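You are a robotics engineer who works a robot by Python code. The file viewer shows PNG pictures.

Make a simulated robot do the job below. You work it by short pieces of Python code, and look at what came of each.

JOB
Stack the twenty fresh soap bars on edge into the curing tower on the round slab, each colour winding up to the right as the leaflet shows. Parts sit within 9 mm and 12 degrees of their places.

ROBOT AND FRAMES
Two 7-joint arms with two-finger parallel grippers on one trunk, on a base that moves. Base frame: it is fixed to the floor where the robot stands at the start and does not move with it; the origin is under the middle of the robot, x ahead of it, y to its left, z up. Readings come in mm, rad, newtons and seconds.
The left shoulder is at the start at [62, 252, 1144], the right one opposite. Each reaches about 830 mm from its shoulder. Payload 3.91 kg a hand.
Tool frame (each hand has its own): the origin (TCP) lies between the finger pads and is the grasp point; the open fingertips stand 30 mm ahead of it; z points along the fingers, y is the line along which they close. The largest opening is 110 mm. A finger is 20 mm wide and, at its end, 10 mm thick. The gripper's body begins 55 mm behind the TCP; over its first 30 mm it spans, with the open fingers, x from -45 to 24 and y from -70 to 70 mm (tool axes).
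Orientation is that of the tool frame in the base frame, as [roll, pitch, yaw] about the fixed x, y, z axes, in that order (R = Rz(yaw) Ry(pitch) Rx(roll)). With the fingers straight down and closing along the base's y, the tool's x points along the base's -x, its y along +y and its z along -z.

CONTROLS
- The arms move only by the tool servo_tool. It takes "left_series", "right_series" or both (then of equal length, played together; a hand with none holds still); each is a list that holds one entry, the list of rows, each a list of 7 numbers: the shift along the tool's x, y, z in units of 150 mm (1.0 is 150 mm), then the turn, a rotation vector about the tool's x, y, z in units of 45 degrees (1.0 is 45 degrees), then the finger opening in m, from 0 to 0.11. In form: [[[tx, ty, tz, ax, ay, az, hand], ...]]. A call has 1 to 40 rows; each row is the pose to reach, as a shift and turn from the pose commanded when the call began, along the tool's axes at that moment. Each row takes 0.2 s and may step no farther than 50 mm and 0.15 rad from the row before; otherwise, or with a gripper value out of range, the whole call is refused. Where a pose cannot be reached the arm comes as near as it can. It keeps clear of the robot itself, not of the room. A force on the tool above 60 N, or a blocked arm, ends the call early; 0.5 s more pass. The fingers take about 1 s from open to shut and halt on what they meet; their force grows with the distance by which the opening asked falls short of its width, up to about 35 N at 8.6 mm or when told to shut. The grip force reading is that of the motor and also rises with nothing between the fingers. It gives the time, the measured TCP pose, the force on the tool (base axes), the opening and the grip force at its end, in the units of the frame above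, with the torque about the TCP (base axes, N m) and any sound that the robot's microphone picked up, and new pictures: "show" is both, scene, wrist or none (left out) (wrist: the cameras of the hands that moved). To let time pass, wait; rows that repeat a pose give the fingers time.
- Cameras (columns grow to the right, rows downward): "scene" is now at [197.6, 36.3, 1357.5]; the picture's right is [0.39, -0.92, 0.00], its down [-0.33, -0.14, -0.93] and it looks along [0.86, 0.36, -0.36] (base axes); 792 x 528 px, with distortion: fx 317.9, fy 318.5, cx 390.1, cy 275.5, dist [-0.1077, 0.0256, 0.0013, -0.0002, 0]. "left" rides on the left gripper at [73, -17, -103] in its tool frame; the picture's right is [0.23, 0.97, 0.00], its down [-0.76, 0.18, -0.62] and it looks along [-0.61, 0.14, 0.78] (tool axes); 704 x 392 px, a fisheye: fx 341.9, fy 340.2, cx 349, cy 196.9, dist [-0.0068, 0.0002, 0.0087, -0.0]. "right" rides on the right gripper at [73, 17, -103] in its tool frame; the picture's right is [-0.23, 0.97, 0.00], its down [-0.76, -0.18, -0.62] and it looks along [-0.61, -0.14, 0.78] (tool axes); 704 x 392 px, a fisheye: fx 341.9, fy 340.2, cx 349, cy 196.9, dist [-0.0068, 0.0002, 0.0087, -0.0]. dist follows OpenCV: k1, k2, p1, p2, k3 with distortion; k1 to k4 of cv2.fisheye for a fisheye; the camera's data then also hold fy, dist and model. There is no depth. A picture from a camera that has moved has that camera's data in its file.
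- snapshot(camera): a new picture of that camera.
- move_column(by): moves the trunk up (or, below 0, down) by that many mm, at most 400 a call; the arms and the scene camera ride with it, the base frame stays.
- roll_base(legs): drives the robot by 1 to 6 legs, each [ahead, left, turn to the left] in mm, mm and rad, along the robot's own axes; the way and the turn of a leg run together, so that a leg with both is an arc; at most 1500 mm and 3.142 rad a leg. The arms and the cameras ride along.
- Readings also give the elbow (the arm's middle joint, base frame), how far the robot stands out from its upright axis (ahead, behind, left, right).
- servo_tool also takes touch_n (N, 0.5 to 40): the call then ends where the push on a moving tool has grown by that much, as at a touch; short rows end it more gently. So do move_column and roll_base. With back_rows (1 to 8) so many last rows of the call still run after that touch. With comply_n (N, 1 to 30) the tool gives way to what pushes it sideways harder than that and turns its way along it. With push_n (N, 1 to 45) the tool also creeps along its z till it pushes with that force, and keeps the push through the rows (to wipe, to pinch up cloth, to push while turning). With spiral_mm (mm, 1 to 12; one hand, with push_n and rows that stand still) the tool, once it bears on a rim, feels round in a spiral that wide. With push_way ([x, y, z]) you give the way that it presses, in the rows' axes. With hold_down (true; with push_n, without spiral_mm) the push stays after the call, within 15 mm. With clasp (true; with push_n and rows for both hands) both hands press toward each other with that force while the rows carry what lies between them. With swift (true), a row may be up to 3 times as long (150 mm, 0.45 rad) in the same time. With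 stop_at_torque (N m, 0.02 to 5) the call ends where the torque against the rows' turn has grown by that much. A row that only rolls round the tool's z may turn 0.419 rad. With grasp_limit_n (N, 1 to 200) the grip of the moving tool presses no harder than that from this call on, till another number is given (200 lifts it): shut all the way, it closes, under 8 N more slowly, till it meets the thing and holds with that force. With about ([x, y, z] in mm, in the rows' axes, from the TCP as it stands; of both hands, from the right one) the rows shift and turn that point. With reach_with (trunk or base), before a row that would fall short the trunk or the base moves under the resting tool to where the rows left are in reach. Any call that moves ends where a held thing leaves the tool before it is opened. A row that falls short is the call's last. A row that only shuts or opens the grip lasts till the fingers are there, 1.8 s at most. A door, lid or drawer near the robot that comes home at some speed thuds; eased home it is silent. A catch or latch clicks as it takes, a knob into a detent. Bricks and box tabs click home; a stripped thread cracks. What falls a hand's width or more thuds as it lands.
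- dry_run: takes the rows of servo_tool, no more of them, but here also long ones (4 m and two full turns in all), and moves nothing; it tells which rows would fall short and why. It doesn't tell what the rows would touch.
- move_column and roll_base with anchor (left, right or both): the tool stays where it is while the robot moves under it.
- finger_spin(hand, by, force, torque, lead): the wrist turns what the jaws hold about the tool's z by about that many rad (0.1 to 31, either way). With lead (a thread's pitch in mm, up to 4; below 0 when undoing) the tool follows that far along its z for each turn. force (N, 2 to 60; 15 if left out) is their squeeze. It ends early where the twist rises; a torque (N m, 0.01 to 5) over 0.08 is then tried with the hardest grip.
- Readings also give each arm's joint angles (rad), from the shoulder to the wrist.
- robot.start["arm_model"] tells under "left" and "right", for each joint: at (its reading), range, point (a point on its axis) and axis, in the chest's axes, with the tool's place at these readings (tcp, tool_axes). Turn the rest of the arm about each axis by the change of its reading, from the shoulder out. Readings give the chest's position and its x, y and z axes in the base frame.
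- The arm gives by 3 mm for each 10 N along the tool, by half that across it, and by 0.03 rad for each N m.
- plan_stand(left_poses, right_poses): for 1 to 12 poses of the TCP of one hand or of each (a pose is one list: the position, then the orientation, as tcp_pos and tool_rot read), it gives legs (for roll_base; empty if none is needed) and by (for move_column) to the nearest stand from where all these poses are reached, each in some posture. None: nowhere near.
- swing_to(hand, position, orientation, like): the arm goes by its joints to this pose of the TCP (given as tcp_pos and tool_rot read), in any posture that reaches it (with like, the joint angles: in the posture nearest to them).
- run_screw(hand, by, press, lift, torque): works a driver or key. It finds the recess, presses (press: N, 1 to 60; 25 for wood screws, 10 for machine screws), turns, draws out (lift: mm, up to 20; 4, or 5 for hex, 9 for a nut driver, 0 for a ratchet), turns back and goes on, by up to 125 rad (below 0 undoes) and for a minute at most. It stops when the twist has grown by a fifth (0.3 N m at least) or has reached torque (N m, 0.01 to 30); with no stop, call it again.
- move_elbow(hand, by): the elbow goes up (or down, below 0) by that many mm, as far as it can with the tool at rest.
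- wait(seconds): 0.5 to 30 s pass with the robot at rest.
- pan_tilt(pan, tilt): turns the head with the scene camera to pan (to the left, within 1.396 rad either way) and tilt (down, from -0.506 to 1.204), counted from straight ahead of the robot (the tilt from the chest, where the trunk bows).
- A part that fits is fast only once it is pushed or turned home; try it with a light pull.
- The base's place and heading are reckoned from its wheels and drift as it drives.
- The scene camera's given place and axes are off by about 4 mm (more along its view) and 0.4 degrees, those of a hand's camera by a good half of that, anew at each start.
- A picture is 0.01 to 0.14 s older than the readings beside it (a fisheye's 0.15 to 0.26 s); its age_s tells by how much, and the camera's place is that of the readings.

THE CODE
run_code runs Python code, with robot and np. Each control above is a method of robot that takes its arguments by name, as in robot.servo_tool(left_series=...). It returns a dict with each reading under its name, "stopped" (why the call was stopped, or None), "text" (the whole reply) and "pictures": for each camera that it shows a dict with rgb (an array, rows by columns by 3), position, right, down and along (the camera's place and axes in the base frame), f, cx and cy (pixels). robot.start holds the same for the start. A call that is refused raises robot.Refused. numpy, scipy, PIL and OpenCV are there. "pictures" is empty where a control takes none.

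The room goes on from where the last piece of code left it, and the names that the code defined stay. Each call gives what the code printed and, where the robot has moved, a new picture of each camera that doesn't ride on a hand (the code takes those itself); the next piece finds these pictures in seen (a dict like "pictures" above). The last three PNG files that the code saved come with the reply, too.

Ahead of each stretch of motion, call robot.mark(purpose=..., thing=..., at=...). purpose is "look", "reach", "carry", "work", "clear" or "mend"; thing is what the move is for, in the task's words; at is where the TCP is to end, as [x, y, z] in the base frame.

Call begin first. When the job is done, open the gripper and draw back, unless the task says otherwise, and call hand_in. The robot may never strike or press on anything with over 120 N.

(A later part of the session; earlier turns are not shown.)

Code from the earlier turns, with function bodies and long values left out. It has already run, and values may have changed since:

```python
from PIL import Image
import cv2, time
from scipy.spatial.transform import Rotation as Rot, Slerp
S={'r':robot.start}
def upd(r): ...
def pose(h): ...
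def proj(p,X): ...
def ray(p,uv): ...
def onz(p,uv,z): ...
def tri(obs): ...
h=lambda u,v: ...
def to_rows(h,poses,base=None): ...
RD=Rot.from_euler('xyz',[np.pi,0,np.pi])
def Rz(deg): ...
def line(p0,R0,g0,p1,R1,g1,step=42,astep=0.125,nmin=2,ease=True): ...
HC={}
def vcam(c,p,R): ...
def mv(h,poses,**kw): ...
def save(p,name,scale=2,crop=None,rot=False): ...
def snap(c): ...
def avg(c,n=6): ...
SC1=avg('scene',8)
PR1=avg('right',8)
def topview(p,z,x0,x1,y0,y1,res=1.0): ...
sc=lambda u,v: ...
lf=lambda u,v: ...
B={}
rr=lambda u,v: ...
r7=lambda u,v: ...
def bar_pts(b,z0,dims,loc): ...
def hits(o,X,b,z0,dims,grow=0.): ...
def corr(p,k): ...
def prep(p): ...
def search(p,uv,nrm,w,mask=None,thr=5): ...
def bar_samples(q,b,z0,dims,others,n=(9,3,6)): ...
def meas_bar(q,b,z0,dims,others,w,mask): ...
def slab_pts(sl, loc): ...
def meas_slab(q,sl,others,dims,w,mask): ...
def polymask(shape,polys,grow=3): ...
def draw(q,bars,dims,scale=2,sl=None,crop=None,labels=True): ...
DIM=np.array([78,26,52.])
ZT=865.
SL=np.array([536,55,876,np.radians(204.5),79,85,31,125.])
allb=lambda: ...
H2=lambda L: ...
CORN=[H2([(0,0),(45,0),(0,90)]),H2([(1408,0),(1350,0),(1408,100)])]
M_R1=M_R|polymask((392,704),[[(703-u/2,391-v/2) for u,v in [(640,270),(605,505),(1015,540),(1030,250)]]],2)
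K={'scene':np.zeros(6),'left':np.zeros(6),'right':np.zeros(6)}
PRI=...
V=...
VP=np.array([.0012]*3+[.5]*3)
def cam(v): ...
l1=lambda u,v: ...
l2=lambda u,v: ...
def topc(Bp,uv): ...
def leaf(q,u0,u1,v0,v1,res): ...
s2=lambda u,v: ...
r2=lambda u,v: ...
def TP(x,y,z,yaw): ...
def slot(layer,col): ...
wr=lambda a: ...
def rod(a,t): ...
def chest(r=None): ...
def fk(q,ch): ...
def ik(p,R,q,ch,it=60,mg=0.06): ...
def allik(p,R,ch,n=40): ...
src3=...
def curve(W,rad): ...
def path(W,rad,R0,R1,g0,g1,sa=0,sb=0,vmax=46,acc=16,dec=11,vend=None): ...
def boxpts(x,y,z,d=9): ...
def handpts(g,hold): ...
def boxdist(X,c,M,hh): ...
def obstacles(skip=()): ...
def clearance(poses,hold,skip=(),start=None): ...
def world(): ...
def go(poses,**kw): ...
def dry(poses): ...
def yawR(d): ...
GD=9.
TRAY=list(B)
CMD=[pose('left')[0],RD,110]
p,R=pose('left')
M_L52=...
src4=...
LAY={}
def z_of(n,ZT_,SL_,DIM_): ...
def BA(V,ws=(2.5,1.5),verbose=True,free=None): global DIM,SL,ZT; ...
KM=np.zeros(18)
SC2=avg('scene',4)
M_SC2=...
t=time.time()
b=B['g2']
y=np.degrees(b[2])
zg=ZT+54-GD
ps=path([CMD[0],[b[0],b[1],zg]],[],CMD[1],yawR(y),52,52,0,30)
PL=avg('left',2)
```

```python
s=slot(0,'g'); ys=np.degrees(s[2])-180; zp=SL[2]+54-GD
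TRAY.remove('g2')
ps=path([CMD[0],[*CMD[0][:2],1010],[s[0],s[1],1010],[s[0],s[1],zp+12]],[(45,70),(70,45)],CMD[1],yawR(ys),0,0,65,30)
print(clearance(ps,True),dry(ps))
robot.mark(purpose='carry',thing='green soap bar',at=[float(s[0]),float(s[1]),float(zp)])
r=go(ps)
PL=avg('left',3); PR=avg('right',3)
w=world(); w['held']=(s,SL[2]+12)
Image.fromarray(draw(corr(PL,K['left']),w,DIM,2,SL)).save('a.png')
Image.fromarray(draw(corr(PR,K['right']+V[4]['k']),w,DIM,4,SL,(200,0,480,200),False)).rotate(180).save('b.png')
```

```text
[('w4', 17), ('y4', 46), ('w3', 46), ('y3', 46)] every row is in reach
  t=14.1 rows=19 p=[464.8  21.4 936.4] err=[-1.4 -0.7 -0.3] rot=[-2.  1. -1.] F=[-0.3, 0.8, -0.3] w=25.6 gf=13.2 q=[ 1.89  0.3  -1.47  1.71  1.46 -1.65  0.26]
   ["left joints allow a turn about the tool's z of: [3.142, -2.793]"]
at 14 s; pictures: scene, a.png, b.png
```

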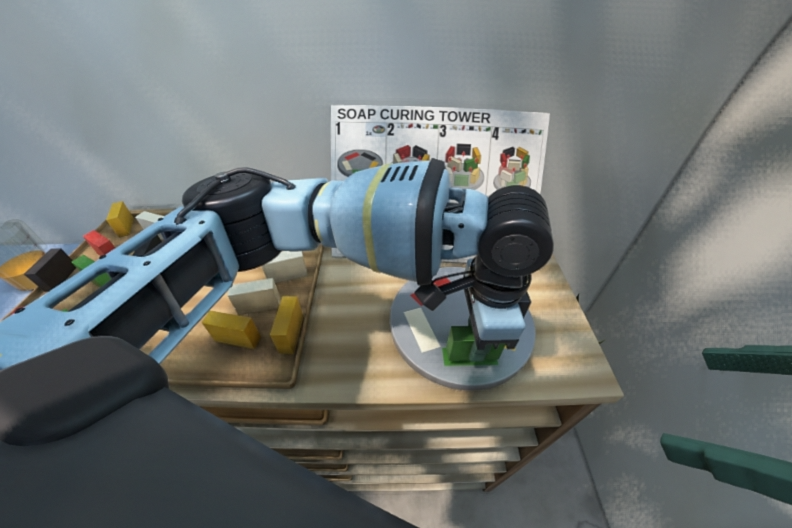

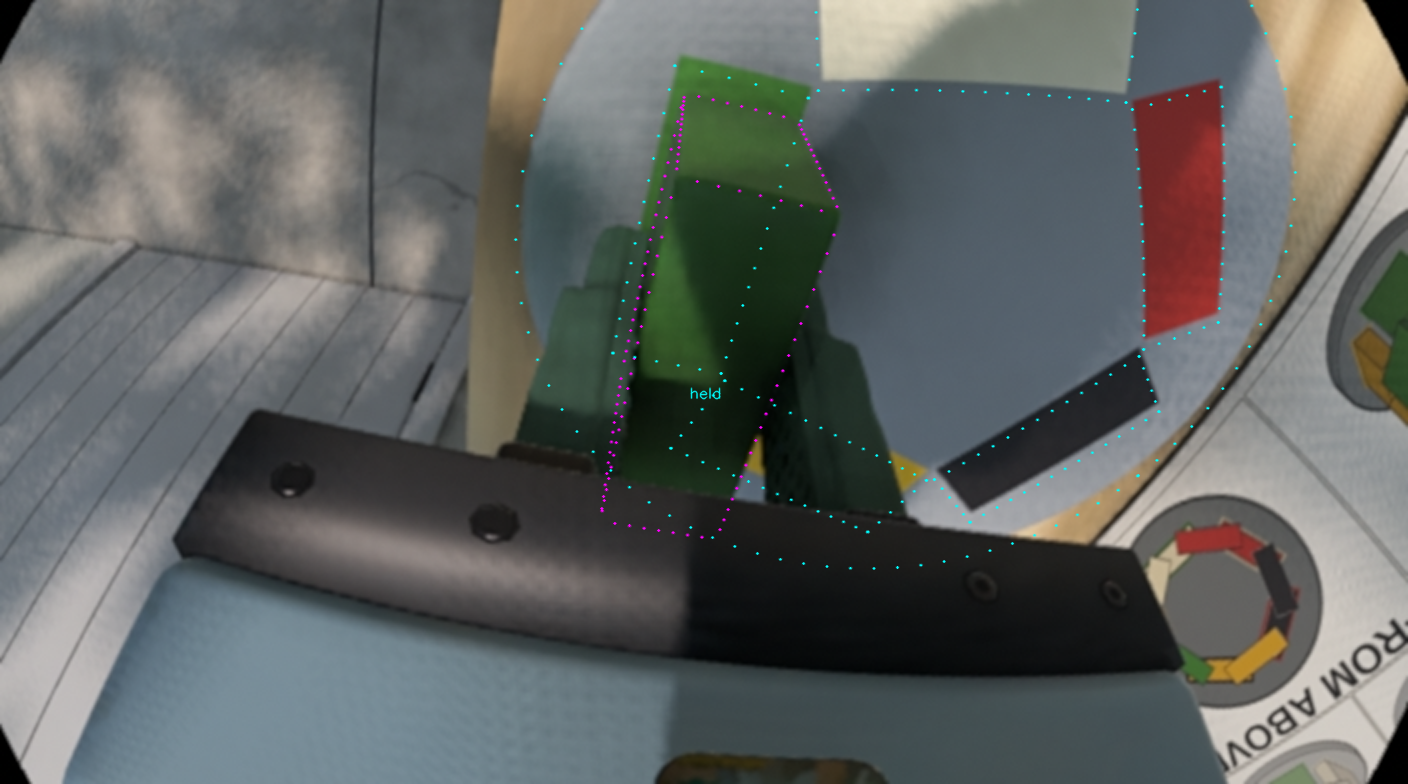

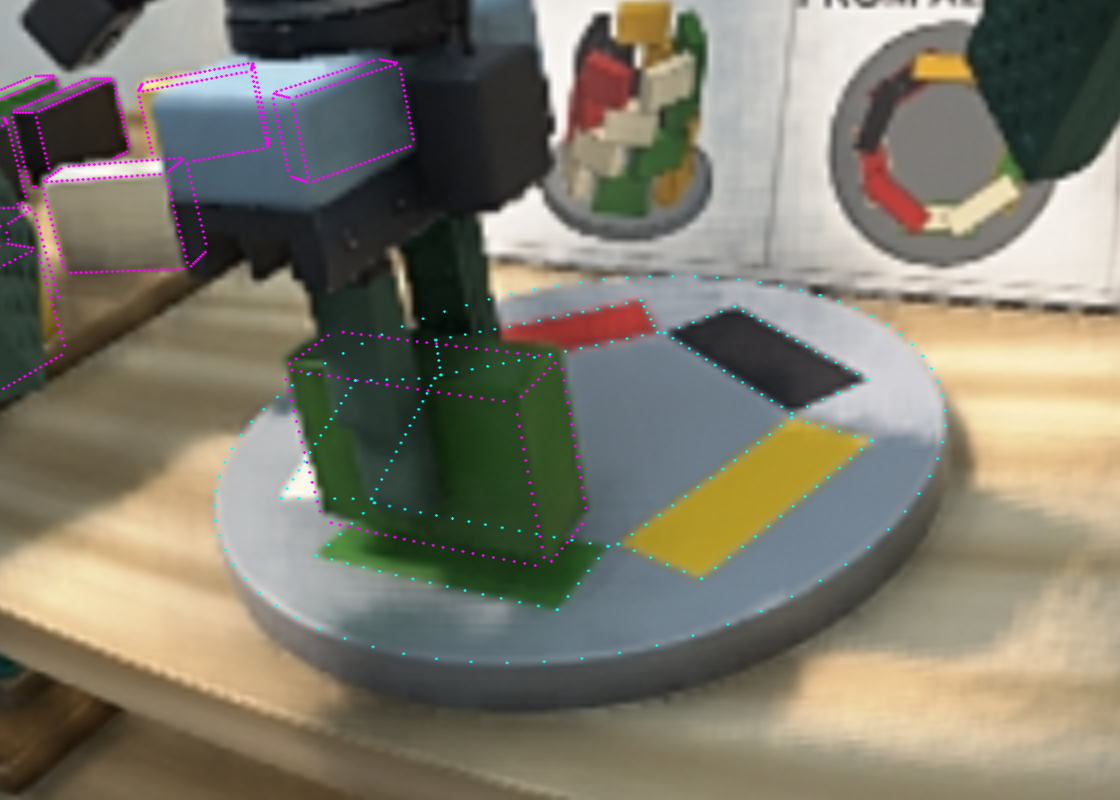

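```python
LB2=H2([(0,784),(172,545),(255,407),(400,425),(490,435),(700,495),(1130,543),(1185,660),(1225,784)])
M_LH=polymask((392,704),[H2([(515,440),(560,290),(585,285),(605,228),(640,228),(600,470)]),H2([(822,295),(830,338),(860,345),(905,515),(770,505),(768,420)]),LB2]+CORN,3)
src5='''
def gn(f,x0,pw,wts,steps,its=5,pm=None):
    x=x0.copy(); pm=x0 if pm is None else pm
    for _ in range(its):
        r=f(x); J=np.stack([(f(x+np.eye(len(x))[j]*steps[j])-r)/steps[j] for j in range(len(x))],1)
        W=(wts/0.7)**2/(1+(r*wts/0.7)**2); A=J.T@(J*W[:,None])+np.diag(pw); x=x-np.linalg.solve(A,J.T@(r*W)+pw*(x-pm))
    return x,float(np.median(np.abs(f(x)))),np.sqrt(np.diag(np.linalg.inv(A)))
def reg(p,c,mask,objs,occl=(),slab=True,ws=(8,5,3,1.5),k0=None,pr=None,use=None):
    prep(p); k=np.zeros(6) if k0 is None else k0.copy(); pr=np.array([.005]*3+[1.5]*3) if pr is None else pr; km=k.copy()
    for w in ws:
        q=corr(p,K[c]+k); X=[];Ms=[]
        for n,(b,z0) in objs.items():
            if use is not None and n not in use: continue
            m=meas_bar(q,b,z0,DIM,[a for j,a in objs.items() if j!=n]+list(occl),w,mask)
            if m is not None: X.append(bar_pts(b,z0,DIM,m[0])); Ms.append(m)
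        if slab:
            m=meas_slab(q,SL,list(objs.values())+list(occl),DIM,w,mask)
            if m is not None: X.append(slab_pts(SL,m[0])); Ms.append(m)
        X=np.vstack(X); U=np.vstack([m[1] for m in Ms]); Nn=np.vstack([m[2] for m in Ms]); wt=np.concatenate([m[3] for m in Ms])
        k,med,sd=gn(lambda k:((proj(corr(p,K[c]+k),X)-U)*Nn).sum(1),k,1/pr**2,wt*min(1,2/w),[1e-5]*3+[1e-3]*3,pm=km)
    return k,med,len(X)
def fitbar(views,b,z0,others,ws=(5,3,1.5),zs=2.):
    x=np.r_[b,z0]; xm=x.copy()
    for w in ws:
        O=[(q,meas_bar(q,x[:3],x[3],DIM,others,w*sw,mask)) for q,mask,sw in views]; O=[o for o in O if o[1] is not None]
        if not O: return None,None,None
        f=lambda x:np.concatenate([((proj(q,bar_pts(x[:3],x[3],DIM,m[0]))-m[1])*m[2]).sum(1) for q,m in O])
        x,med,sd=gn(f,x,1/np.array([6,6,.1,zs])**2,np.concatenate([m[3] for q,m in O])*min(1,2/w),[1e-3,1e-3,1e-5,1e-3],pm=xm)
    return x,med,sd
def handmask(q,g,shape,grow=3,hand='left'):
    p,R=pose(hand); polys=[]
    for bx in [((-45,26),(-70,70),(-125,-55)),((50,112),(-48,14),(-150,-85)),((-50,50),(-50,50),(-250,-125)),((-11,11),(g/2,g/2+12),(0,31)),((-11,11),(-g/2-12,-g/2),(0,31)),((-13,13),(g/2,g/2+19),(-55,5)),((-13,13),(-g/2-19,-g/2),(-55,5))]:
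        X=p+R.apply(np.array([[a,b,c] for a in bx[0] for b in bx[1] for c in bx[2]],float))
        if ((X-q['position'])@q['along']).min()<10: continue
        polys.append(cv2.convexHull(np.clip(proj(q,X),-3000,3000).astype(np.float32))[:,0])
    return polys
'''
exec(src5)
def mask_r(q,g,far=True):
    polys=handmask(q,g,None)
    if not far:
        p,R=pose('left'); sgn=(q['position']-p)@R.apply([0,1,0])
        drop=(4,6) if sgn>0 else (3,5)
        if len(polys)==7: polys=[P for i,P in enumerate(polys) if i not in drop]
    return M_R1|polymask((392,704),polys,2)
held=(np.r_[CMD[0][:2],s[2]],CMD[0][2]+GD-54)
k,med,n=reg(PL,'left',M_LH,{},[held]); print(np.degrees(k[:3]).round(2),k[3:].round(1),med,n)
qL=corr(PL,K['left']+k); qR=corr(PR,K['right']+V[4]['k']); prep(PL); qL=corr(PL,K['left']+k); prep(PR); qR=corr(PR,K['right']+V[4]['k'])
print(PR['position'],PR1['position'])
mr=mask_r(qR,26,False)
for vs in ([(qL,M_LH,1.5)],[(qR,mr,.7)],[(qL,M_LH,1.5),(qR,mr,.7)]):
    x,med,sd=fitbar(vs,*held,[]); print((x[:2]-s[:2]).round(1),np.degrees(x[2]-s[2]).round(1),(x[3]-SL[2]).round(1),round(med,2),sd.round(2))
w={'held':(x[:3],x[3])}
Image.fromarray(draw(qL,w,DIM,2,SL)).save('a.png')
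```

```text
[-0.25  0.16  0.01] [-1.5  2.5 -0.8] 0.1306345175415255 72
[ 307.6 -287.6 1115.1] [ 307.6 -287.5 1115.2]
[ 0.8 -2. ] 0.8 12.2 0.59 [0.21 0.22 0.   0.67]
[2.  1.8] 0.4 13.5 0.18 [0.99 1.76 0.01 1.22]
[-0.2 -1.5] 0.2 15.1 0.39 [0.13 0.16 0.   0.36]
at 14 s; pictures: a.png
```

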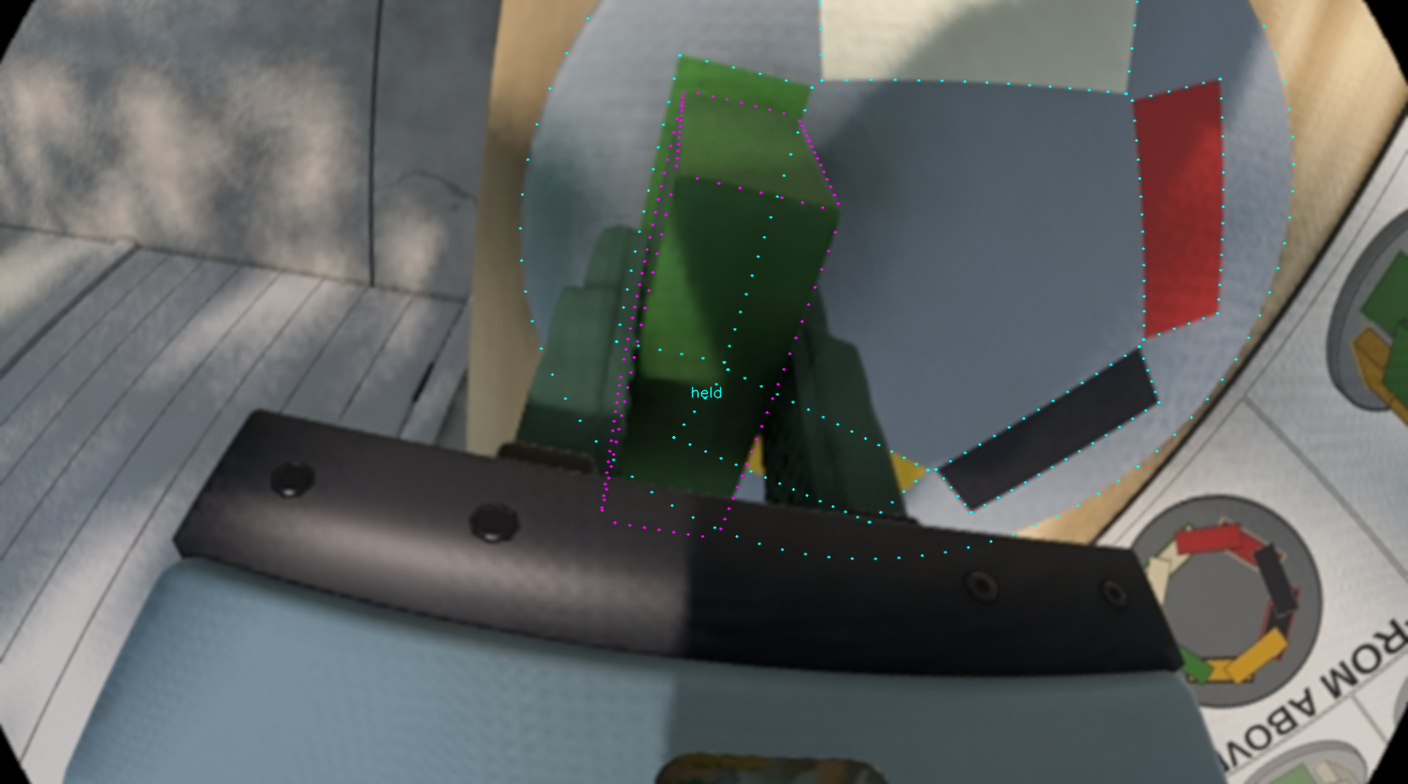

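```python
V.append(dict(c='left',p=PL,m=M_LH|polymask((392,704),[H2([(600,510),(680,90),(800,115),(842,210),(725,535)])],3),bars=[],k=k.copy()))
tgt=np.array([s[0],s[1]+1.2,zp-1.2])
ps=[(CMD[0]+(tgt-CMD[0])*np.array([min(1,t*1.6),min(1,t*1.6),t]),CMD[1],0) for t in (.3,.6,.8,.92,1,1,1)]
r=go(ps,touch_n=5); print(r['text'])
```

```text
t=15.7 rows=7 p=[465.9  22.6 924.9] err=[-0.3 -0.7  1.4] rot=[1. 3. 1.] F=[-0.1, 0.1, 2.6] w=25.6 gf=13.1 q=[ 1.87  0.3  -1.48  1.71  1.44 -1.63  0.26]
   ["left joints allow a turn about the tool's z of: [3.142, -2.793]"]
time_s: 15.7
left_tcp_pos: [465.9, 22.6, 924.9]
left_tool_rot: [-3.139, -0.002, 1.996]
left_contact_force: [-0.1, 0.1, 2.6]
left_mean force: [-0.65, -0.81, 2.78]
left_torque: [0.14, 0.04, 0.03]
left_grip_width: 25.6
left_finger_force: 13.1
left_joint angles: [1.874, 0.297, -1.485, 1.709, 1.438, -1.632, 0.257]
left_elbow: [385.2, 319.3, 1101.5]
right_tcp_pos: [377.5, -185.8, 1082.8]
right_tool_rot: [3.132, 0.698, -2.041]
right_contact_force: [-0.1, -0.3, 0.4]
right_mean force: [-0.01, 0.01, 0.07]
right_torque: [0.0, -0.02, 0.03]
right_grip_width: 109.9
right_finger_force: 0.1
right_joint angles: [1.583, 1.171, -0.74, 2.436, -1.433, 1.276, -3.011]
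right_elbow: [205.4, -553.5, 1102.4]
left joints allow a turn about the tool's z of: [3.142, -2.793]
trunk travel left (down, up): [-407.0, 107.0]
robot x, y, heading: [-2.0, -0.0, 0.003]
stands out: [527.0, 288.0, 379.0, 625.0]
chest position: [44.0, 0.1, 1154.6]
chest axes: [[0.8995, 0.0, -0.437], [0.0, 1.0, 0.0001], [0.437, -0.0001, 0.8995]]
head pan, tilt: [0.421, 0.798]
at 16 s; pictures: scene
```

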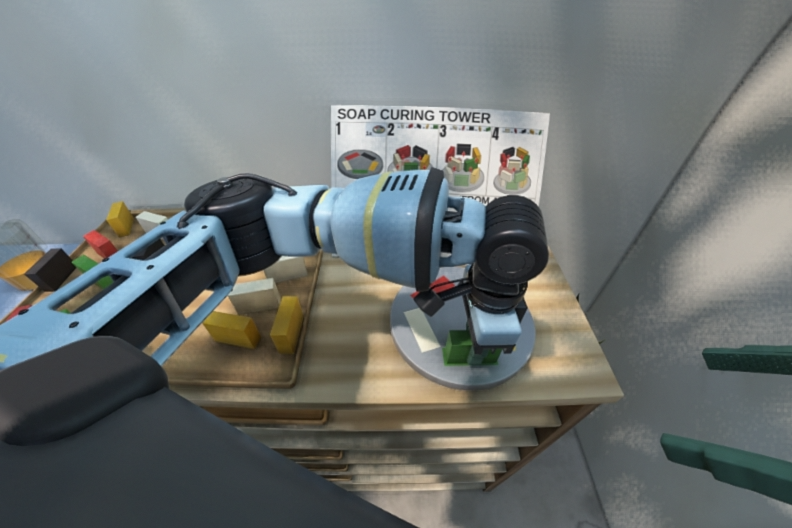

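```python
exec(src3.replace('np.sqrt(26/','np.sqrt(16/').replace("w={n:(B[n],ZT) for n in TRAY}; w.update(PLACED); return w","return {n:(B[n],z_of(n,ZT,SL,DIM)) for n in TRAY+list(LAY)}"))
NAME=dict(g='green',y='yellow',k='black',r='red',w='white'); OPEN=52
CT=[]
src6='''
def fl(v): return [float(a) for a in v]
def cyaw(): return np.degrees((CMD[1]*RD.inv()).as_rotvec()[2])
def near(y,ref): return ref+wr(y-ref)
def angd(a,b): return wr(np.degrees(a-b))
def release(n,layer,up=62):
    tgt=CMD[0]+[0,0,up]
    robot.mark(purpose='clear',thing=NAME[n[0]]+' soap bar',at=fl(tgt))
    ps=[(CMD[0],CMD[1],OPEN)]+path([CMD[0],tgt],[],CMD[1],CMD[1],OPEN,OPEN,acc=12,dec=16)
    r=go(ps); LAY[n]=layer; B[n]=slot(layer,n[0]); return r
def tower(): return {n:a for n,a in world().items() if n in LAY}
def check(n,show=True):
    layer=LAY[n]; s=slot(layer,n[0]); PL=avg('left',3); PR=avg('right',3); prep(PL); prep(PR)
    w=world(); me=w.pop(n)
    k,med,cnt=reg(PL,'left',M_L52,w,[me]); qL=corr(PL,K['left']+k)
    qR=corr(PR,K['right']+KR); mr=mask_r(qR,OPEN)
    x,m2,sd=fitbar([(qL,M_L52,1),(qR,mr,.6)],*me,list(w.values()),zs=.7)
    B[n]=x[:3].copy()
    print(f'  placed {n} layer {layer+1}: off {(x[:2]-s[:2]).round(1)} yaw {angd(x[2],s[2]):.1f} dz {x[3]-me[1]:.1f} (fit {m2:.2f}, reg {med:.2f}/{cnt}, k {np.degrees(k[:3]).round(2)} {k[3:].round(1)})')
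    V.append(dict(c='left',p=PL,m=M_L52,bars=TRAY+list(LAY),k=k.copy(),skip=list(TRAY)))
    if show:
        a=draw(qL,tower(),DIM,1.5,None); b=draw(qR,tower(),DIM,2.4,None,(230,15,470,260),False)[::-1,::-1]
        Image.fromarray(np.hstack([a,cv2.resize(b,(576,a.shape[0]))])).save('chk_'+n+'.png')
    return x[:2]-s[:2]
def edgept(a,b,z):
    # the point on the way from a (at the tower) to b where the hand has left the tower
    d=(b-a)/np.linalg.norm(b-a); c=SL[:2]-a; t=c@d+np.sqrt(max(150**2-(c@c-(c@d)**2),0)); return np.r_[a+d*min(t,.6*np.linalg.norm(b-a)),z]
def reach_path(n,y,via=None,stop=0):
    b=B[n]; zg=ZT+54-GD; p=CMD[0]; zh=max(p[2]+14,1005)
    W=[p,[p[0],p[1],zh]]; rad=[(14,30)]
    if zh>1025: W.append(edgept(p[:2],b[:2] if via is None else np.array(via[:2]),zh)); rad.append((70,70))
    if via is not None: W.append(via); rad.append((90,90))
    W+=[[b[0],b[1],1005],[b[0],b[1],zg+stop]]; rad.append((70,42))
    return path(W,rad,CMD[1],yawR(y),OPEN,OPEN,10,75-stop)
def carry_path(n,layer,y0,y1,p=None,via=None):
    s=slot(layer,n[0]); zp=SL[2]+54*(layer+1)-GD; p=CMD[0] if p is None else p
    zh=zp+54+28 if any(l==layer for l in LAY.values()) else max(zp+50,1005); zl=1010 if zh<1030 else 1025
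    W=[p,[p[0],p[1],zl]]; rad=[(36,70)]
    if via is not None: W.append(via); rad.append((90,90))
    if zh>1030: W.append(edgept(s[:2],p[:2] if via is None else np.array(via[:2]),zh)); rad.append((60,60))
    W+=[[s[0],s[1],zh],[s[0],s[1],zp+12]]; rad.append((55,28))
    return path(W,rad,yawR(y0),yawR(y1),0,0,72,min(75,zh-zp))
def plan(n,layer,f0=0,f1=0,via=None,via2=None):
    y0=near(np.degrees(B[n][2]),cyaw())+f0; y1=near(np.degrees(slot(layer,n[0])[2]),y0)+f1
    a=reach_path(n,y0,via); c=carry_path(n,layer,y0,y1,a[-1][0],via2)
    full=a+c; sub=full[1::2]+[full[-1]]
    sub=[x for i,x in enumerate(full) if i%2==1 or i in(len(a)-1,len(full)-1)]
    if len(sub)>40: sub=[x for i,x in enumerate(full) if i%3==2 or i in(len(a)-1,len(full)-1)]
    print(n,f'yaw {cyaw():.0f}->{y0:.0f}->{y1:.0f}',len(a),len(c),'reach',clearance(a,False,start=tuple(CMD)),'carry',clearance(c,True,[n]),'|',dry(sub))
    return dict(n=n,layer=layer,y0=y0,y1=y1,a=a,via2=via2)
def do_reach(P):
    n=P['n']; robot.mark(purpose='reach',thing=NAME[n[0]]+' soap bar',at=fl(P['a'][-1][0]))
    r=go(P['a']); assert not r['stopped']
    PL=avg('left',2); prep(PL); q=dict(PL); q.update({k:v for k,v in vcam('left',CMD[0],CMD[1]).items() if k in('position','right','down','along')}); q=corr(q,K['left'])
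    w=world(); me=w.pop(n)
    x,med,sd=fitbar([(q,M_L52,1)],*me,list(w.values()),ws=(12,6,3,1.5),zs=.7)
    d=CMD[1].inv().apply(np.r_[x[:2]-CMD[0][:2],0]); P['d']=d; P['dy']=angd(x[2],np.radians(cyaw()))
    print(f'  bar in tool: x {d[0]:.1f} y {d[1]:.1f} yaw {P["dy"]:.1f} dz {x[3]-ZT:.1f} fit {med:.2f}')
    w[n]=(x[:3],x[3]); P['im']=draw(q,{n:w[n]},DIM,1,None)
    return abs(d[0])<5 and abs(d[1])<4 and abs(P['dy'])<5 and med<.8
def do_grip(P):
    r=go([(CMD[0],CMD[1],0)]); assert not r['stopped']; assert 23<r['left_grip_width']<28 and r['left_finger_force']>8
    TRAY.remove(P['n'])
M_HELD=M_LH|polymask((392,704),[H2([(585,480),(635,215),(668,215),(632,480)])],1)
def do_carry(P):
    n,layer=P['n'],P['layer']; s=slot(layer,n[0]); c=carry_path(n,layer,P['y0'],P['y1'],via=P['via2'])
    robot.mark(purpose='carry',thing=NAME[n[0]]+' soap bar',at=fl(c[-1][0]-[0,0,12]))
    r=go(c); assert not r['stopped']; assert 23<r['left_grip_width']<28
    return aim(P)
def aim(P):
    n,layer=P['n'],P['layer']; s=slot(layer,n[0])
    PL=avg('left',3); PR=avg('right',3); prep(PL); prep(PR); w=world()
    held=(np.r_[(CMD[0]+CMD[1].apply([P['d'][0],0,0]))[:2],np.radians(cyaw())],CMD[0][2]+GD-54)
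    k,med,cnt=reg(PL,'left',M_LH,w,[held]); qL=corr(PL,K['left']+k); qR=corr(PR,K['right']+KR)
    x,m2,sd=fitbar([(qL,M_HELD,1.5)],*held,[],zs=.7)
    xr,m3,sdr=fitbar([(qR,mask_r(qR,26,False),.7)],*held,list(w.values()),zs=.7)
    P['off']=x[:2]-s[:2]; P['oy']=angd(x[2],s[2]); zb=SL[2]+54*layer
    print(f'  held: off {P["off"].round(1)} yaw {P["oy"]:.1f} gap {x[3]-zb:.1f} (fit {m2:.2f}, reg {med:.2f}/{cnt})', '' if xr is None else f'right cam: off {(xr[:2]-s[:2]).round(1)} sd {sdr[:2].round(1)} yaw {angd(xr[2],s[2]):.1f} gap {xr[3]-zb:.1f}')
    t=tower(); t[n]=(x[:3],x[3]); Image.fromarray(np.hstack([P['im'],draw(qL,t,DIM,1,SL if layer==0 else None)])).save('aim_'+n+'.png')
    return np.abs(P['off']).max()<5 and abs(P['oy'])<3 and med<.6 and cnt>25
def do_lower(P,press=1.0):
    layer=P['layer']; zp=SL[2]+54*(layer+1)-GD; p0=CMD[0].copy()
    tgt=np.r_[p0[:2]-P['off']*.85,zp-press]
    ps=[(p0+(tgt-p0)*np.array([min(1,t*1.6),min(1,t*1.6),t]),CMD[1],0) for t in (.35,.68,.9,1,1,1)]
    r=go(ps,touch_n=7); f=r.get('left_mean force',r['left_contact_force']); print('  mean force',f)
    if r['stopped']: return False
    while f[2]<0.4 and CMD[0][2]>zp-4:
        t=CMD[0]-[0,0,1.2]; r=go([(t,CMD[1],0)]*3,touch_n=7); f=r.get('left_mean force',r['left_contact_force']); print('  mean force',f)
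        if r['stopped']: return False
    return f[2]>=0.4
'''
exec(src6); KR=V[4]['k'].copy()
HC['left']['pos']=np.array([73,-16.3,-102.5])
release('g2',0); check('g2')
P=plan('y3',0)
```

```text
t=17.8 rows=6 p=[466.3  25.4 985.3] err=[ 0.1  2.1 -0.2] rot=[2. 1. 1.] F=[-0.8, -0.7, -0.2] w=51.9 gf=0.1 q=[ 1.98  0.3  -1.42  1.71  1.55 -1.71  0.27]
   ["left joints allow a turn about the tool's z of: [3.142, -2.793]"]
  placed g2 layer 1: off [ 0.1 -0.3] yaw -0.0 dz 0.8 (fit 0.32, reg 0.13/74, k [-0.24  0.01 -0.05] [-1.   0.2  2.7])
y3 yaw -66->23->6 18 17 reach [('y4', 7), ('y3', 13), ('g2', 25), ('w3', 40)] carry [('g2', 12), ('y4', 20), ('w3', 28), ('right hand', 28)] | every row is in reach
at 18 s; pictures: scene, chk_g2.png
```

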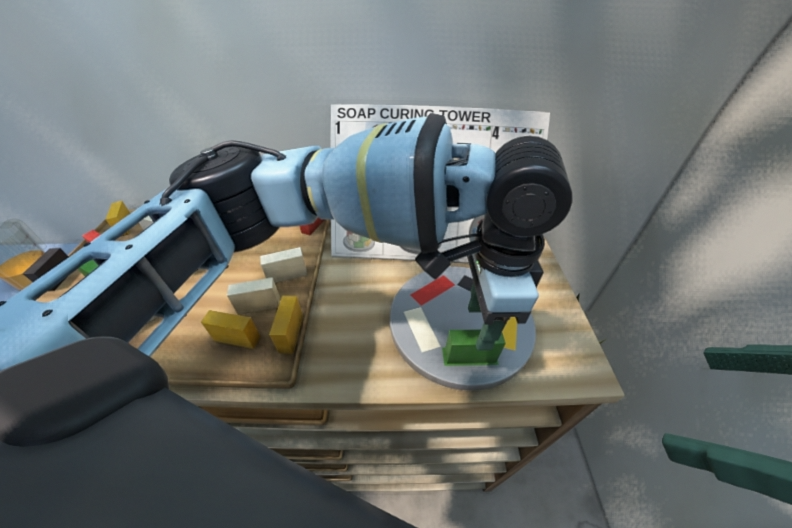

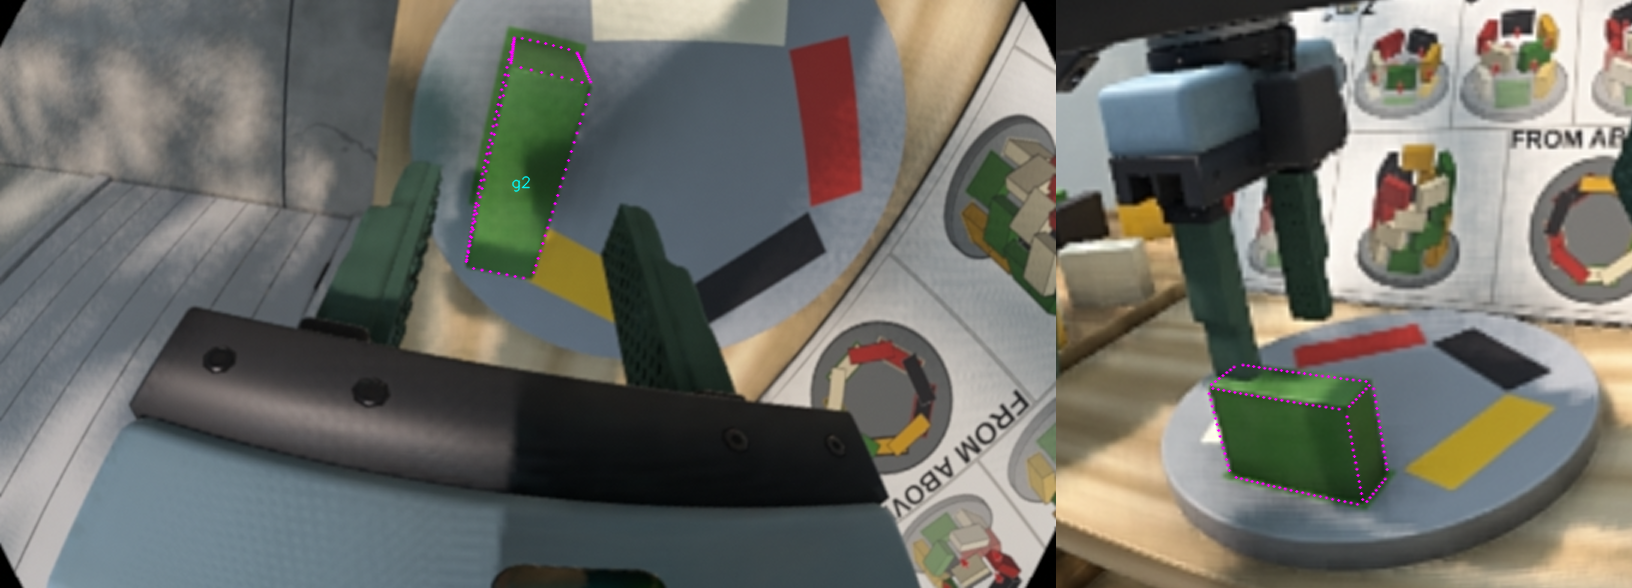

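```python
_ob=obstacles
def obstacles(skip=()):
    O=_ob(skip)[:-1]; p,R=pose('right')
    for bx in [((-50,50),(-72,72),(-240,-55)),((50,112),(-14,48),(-150,-85)),((-14,14),(-75,75),(-55,31))]:
        bx=np.array(bx,float); O.append(('right hand',p+R.apply(bx.mean(1)),R.as_matrix().T,(bx[:,1]-bx[:,0])/2))
    return O
for n in TRAY:
    b=B[n]; print(n,*[clearance([(np.r_[b[:2],ZT+54-GD+d],yawR(np.degrees(b[2])+f),OPEN) for d in (60,30,0)],False,[n])[:2] for f in (0,180)])
P=plan('y4',0); P=plan('w3',0)
```

```text
r1 [('leaflet', -3), ('wall', 37)] [('wall', -17), ('leaflet', -3)]
y1 [('wall', -3), ('k1', 50)] [('wall', 21), ('r1', 49)]
k1 [('g1', 12), ('y1', 15)] [('g1', 12), ('y1', 15)]
g1 [('w1', 11), ('k1', 12)] [('w1', 11), ('k1', 12)]
w1 [('k2', 30), ('r2', 51)] [('k2', 30), ('g1', 51)]
y2 [('wall', 29), ('w1', 44)] [('wall', -9), ('w1', 44)]
r2 [('g3', 23), ('k4', 29)] [('g3', 23), ('k4', 29)]
k2 [('g1', 31), ('k3', 41)] [('g1', 31), ('k3', 41)]
k3 [('g1', 24), ('k1', 33)] [('g1', 24), ('k1', 33)]
w2 [('w3', 11), ('leaflet', 42)] [('w3', 11), ('y3', 57)]
w3 [('w2', 8), ('y4', 15)] [('w2', 8), ('y4', 15)]
y3 [('y4', 7), ('w3', 40)] [('y4', 7), ('w3', 40)]
y4 [('w3', 7), ('y3', 61)] [('w3', 7), ('y3', 53)]
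w4 [('r4', 16), ('g4', 57)] [('r4', 16), ('k2', 68)]
g3 [('r2', 21), ('k2', 54)] [('r2', 21), ('k2', 48)]
k4 [('g3', 25), ('r2', 47)] [('g3', 25), ('r2', 51)]
r3 [('g4', 15), ('g3', 73)] [('g4', 15), ('k4', 79)]
g4 [('w4', 21), ('r3', 27)] [('w4', 21), ('r3', 27)]
r4 [('w4', 0), ('g4', 34)] [('w4', 0), ('g4', 34)]
y4 yaw -66->-76->6 16 21 reach [('w3', 7), ('y4', 13), ('g2', 25), ('y3', 53)] carry [('g2', 12), ('w3', 19), ('y3', 39), ('w2', 79)] | every row is in reach
w3 yaw -66->-53->-138 16 20 reach [('w2', 8), ('w3', 13), ('y4', 15), ('g2', 25)] carry [('g2', 12), ('w2', 20), ('y4', 27), ('y3', 28)] | every row is in reach
at 18 s; pictures: scene
```

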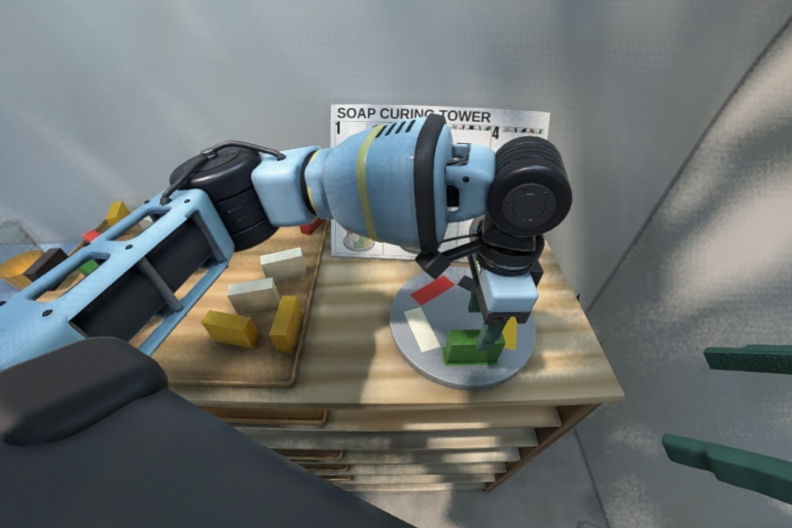

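```python
q=corr(vcam('left',[0,0,0],Rot.identity()),K['left'])
def onx(uv,x):
    D=ray(q,uv); t=(x-q['position'][0])/D[:,0]; return q['position']+D*t[:,None]
print(onx([s2(588,220),s2(548,215),s2(522,272),s2(492,278),s2(422,425),s2(400,430),s2(828,273),s2(860,282),s2(888,348),s2(915,358),s2(975,530)],10).round(1))
print(onx([s2(803,340),s2(845,512)],-10).round(1))
print(onx([s2(255,408),s2(1133,548),s2(173,541),s2(1186,661)],24).round(1))
save(SC1,'a',6,crop=(150,170,350,260))
```

```text
[[ 10.  -25.3  29.6]
 [ 10.  -33.9  28.5]
 [ 10.  -33.9   2.8]
 [ 10.  -38.6  -1.1]
 [ 10.  -38.6 -40.8]
 [ 10.  -41.2 -42.5]
 [ 10.   28.9  28.5]
 [ 10.   36.6  27.8]
 [ 10.   37.1   1.8]
 [ 10.   42.8   0.4]
 [ 10.   41.5 -43.8]]
[[-10.   29.7  30.4]
 [-10.   31.1 -24.3]]
[[ 24.  -52.6 -57.5]
 [ 24.   56.2 -57.4]
 [ 24.  -52.5 -76.2]
 [ 24.   56.5 -75.8]]
at 18 s; pictures: a.png
```

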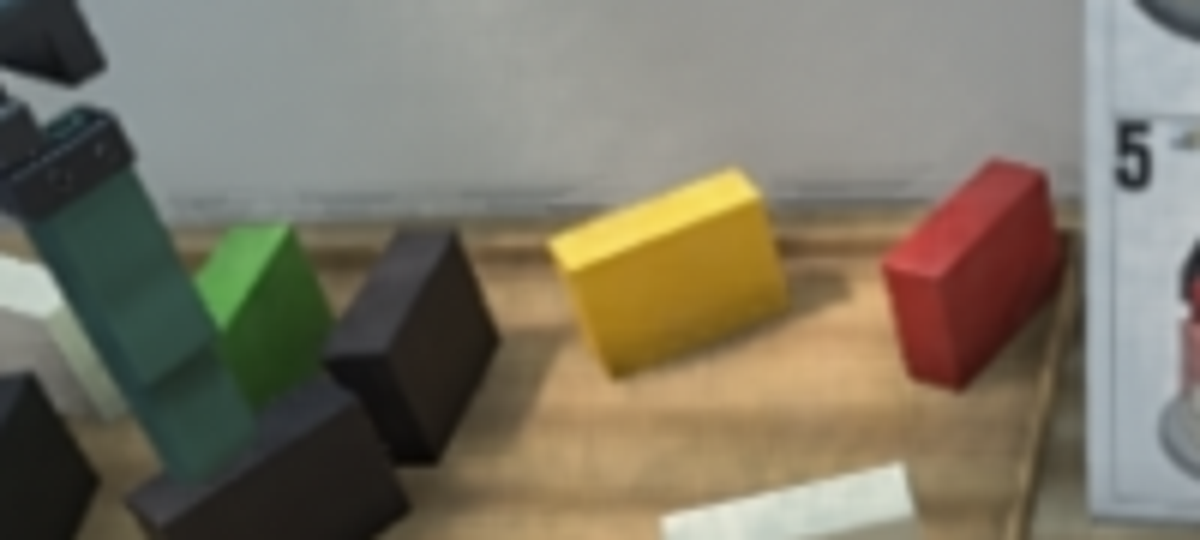

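```python
HC['left']['pos']=np.array([73,-18.0,-102.5])
BODY=np.vstack([boxpts((-45,26),(-60,60),(-125,-55)),boxpts((50,112),(-48,14),(-150,-85)),boxpts((-50,50),(-50,50),(-240,-125),14)])
def handpts(g,hold):
    Pt=[BODY,boxpts((-10,10),(g/2,g/2+10),(0,30),5),boxpts((-10,10),(-g/2-10,-g/2),(0,30),5),boxpts((-11,11),(g/2,g/2+15),(-55,0),5),boxpts((-11,11),(-g/2-15,-g/2),(-55,0),5)]
    if hold: Pt.append(boxpts((-39,39),(-13,13),(-GD,54-GD),5))
    return np.vstack(Pt)
P=plan('y4',0)
ok=do_reach(P); print(ok); Image.fromarray(P['im']).resize((1408,784)).save('a.png')
```

```text
y4 yaw -66->-76->6 16 21 reach [('w3', 11), ('y4', 13), ('g2', 25), ('y3', 53)] carry [('g2', 12), ('w3', 23), ('y3', 39), ('w2', 87)] | every row is in reach
  t=21.3 rows=16 p=[346.4 393.9 911.4] err=[1.2 0.5 1.5] rot=[-2.  0.  4.] F=[0.4, 0.9, 0.0] w=51.9 gf=0.0 q=[ 1.65  1.52 -1.36  2.28  1.46 -1.47 -0.57]
   ["left joints allow a turn about the tool's z of: [2.443, -3.491]"]
  bar in tool: x 0.1 y -0.5 yaw -0.1 dz -0.6 fit 0.26
True
at 21 s; pictures: scene, a.png
```

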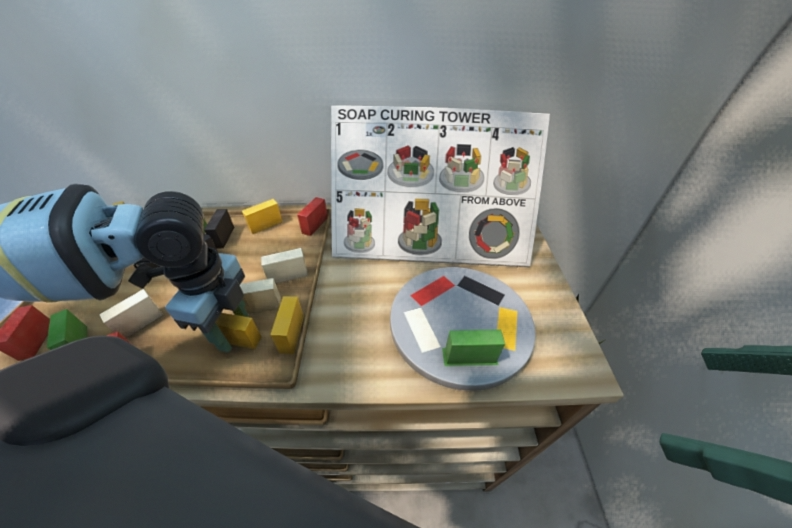

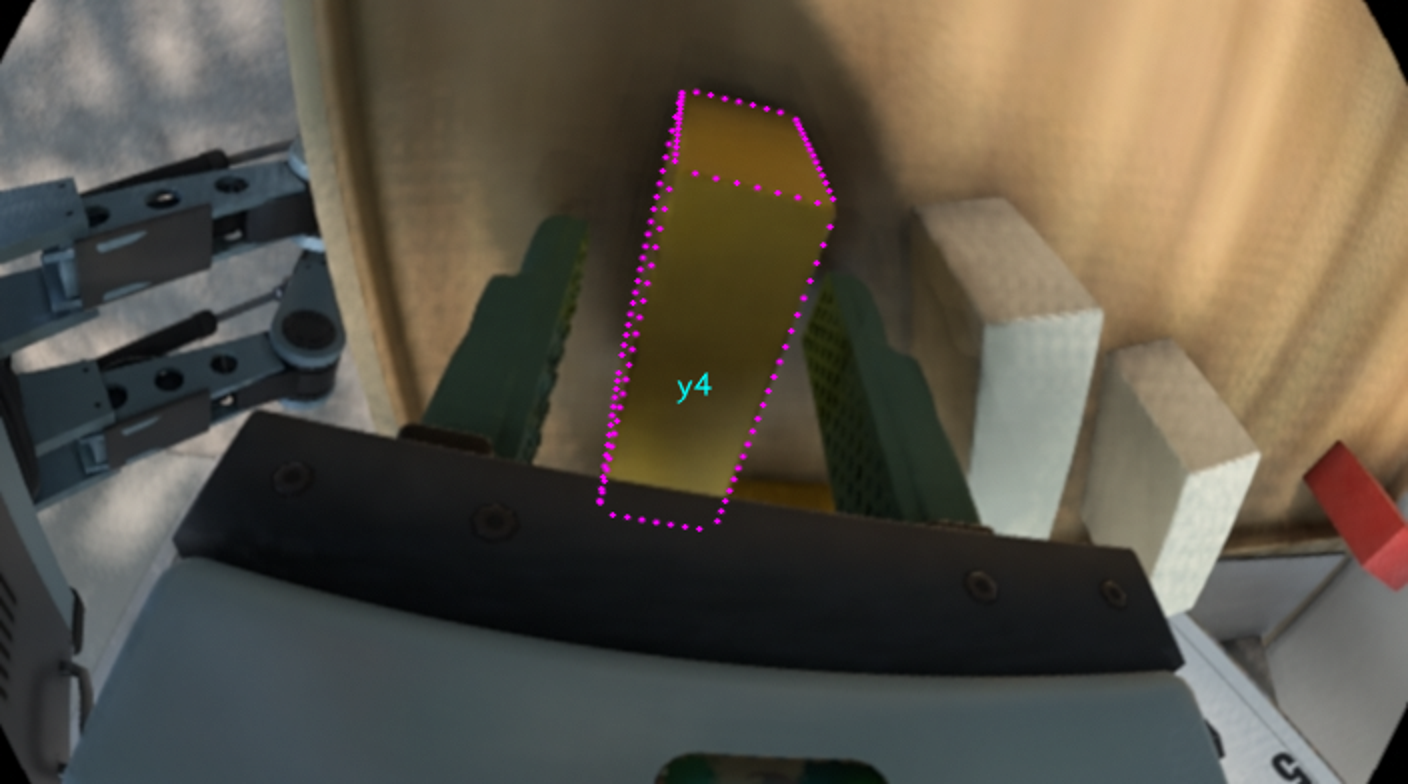

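```python
LEG1=avg('left',4); print(S['r']['stands out'])
do_grip(P); ok=do_carry(P); print(ok)
```

```text
[447.0, 287.0, 651.0, 625.0]
  t=23.1 rows=1 p=[346.6 393.8 911.5] err=[1.4 0.4 1.6] rot=[-2.  0.  4.] F=[0.5, 0.3, -0.2] w=25.7 gf=14.4 q=[ 1.65  1.52 -1.36  2.28  1.46 -1.46 -0.57]
   ["left joints allow a turn about the tool's z of: [2.443, -3.491]"]
  t=27.6 rows=21 p=[544.2 -21.4 936.1] err=[-0.4  1.3 -0.6] rot=[-2.  4.  1.] F=[-1.0, 0.3, 0.2] w=25.7 gf=14.0 q=[ 1.93  0.08 -1.48  1.25  1.46 -1.62  1.27]
   ["left joints allow a turn about the tool's z of: [4.189, -1.745]"]
  held: off [ 1.1 -0.4] yaw 1.3 gap 12.3 (fit 0.32, reg 0.26/159) right cam: off [2.2 1.2] sd [0.8 0.9] yaw -0.0 gap 12.1
True
at 28 s; pictures: scene, aim_y4.png
```

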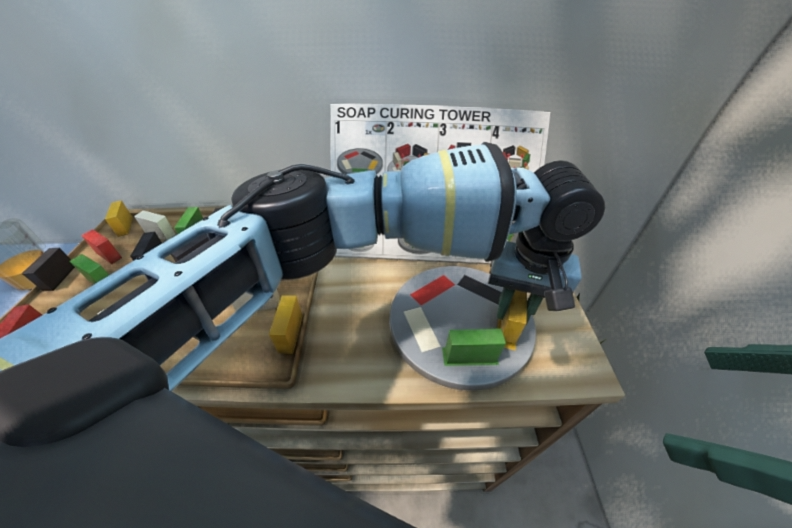

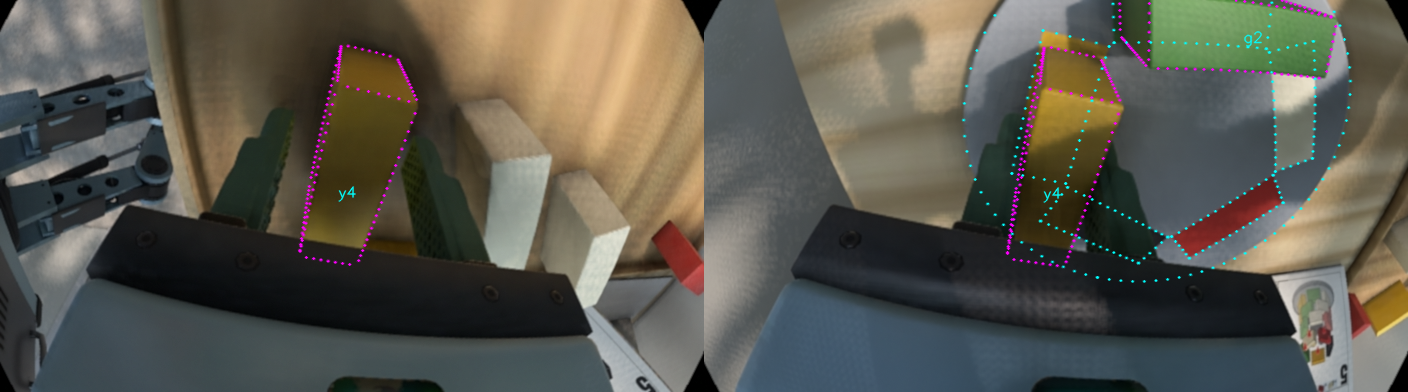

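```python
ok=do_lower(P); assert ok
release('y4',0); check('y4')
P=plan('k3',0); P2=plan('k2',0)
```

```text
t=29.0 rows=6 p=[543.4 -21.8 926.7] err=[-0.3  0.5  3. ] rot=[-1. -0. -1.] F=[0.1, 1.4, 4.1] w=25.7 gf=13.9 q=[ 1.92  0.08 -1.48  1.24  1.44 -1.61  1.27]
   ["left joints allow a turn about the tool's z of: [4.189, -1.745]"]
  mean force [-0.44, 0.63, 4.05]
  t=31.5 rows=6 p=[543.  -21.6 986.9] err=[-0.7  0.7  1.2] rot=[-1.  1. -1.] F=[0.2, -0.2, -0.5] w=51.7 gf=0.0 q=[ 2.    0.08 -1.42  1.25  1.49 -1.7   1.28]
   ["left joints allow a turn about the tool's z of: [4.189, -1.745]"]
  placed y4 layer 1: off [ 1.  -0.9] yaw 0.4 dz 0.5 (fit 0.25, reg 0.21/195, k [-0.1  -0.07  0.07] [-1.9  0.4  1.1])
k3 yaw 6->-9->78 21 23 reach [('k3', 13), ('y4', 25), ('g1', 27), ('k1', 34)] carry [('k1', 10), ('y4', 12), ('g1', 39), ('w2', 45)] | every row is in reach
k2 yaw 6->35->78 23 24 reach [('k2', 13), ('y4', 25), ('g1', 33), ('g2', 44)] carry [('y4', 12), ('w1', 34), ('g1', 40), ('w2', 44)] | every row is in reach
at 32 s; pictures: scene, chk_y4.png
```

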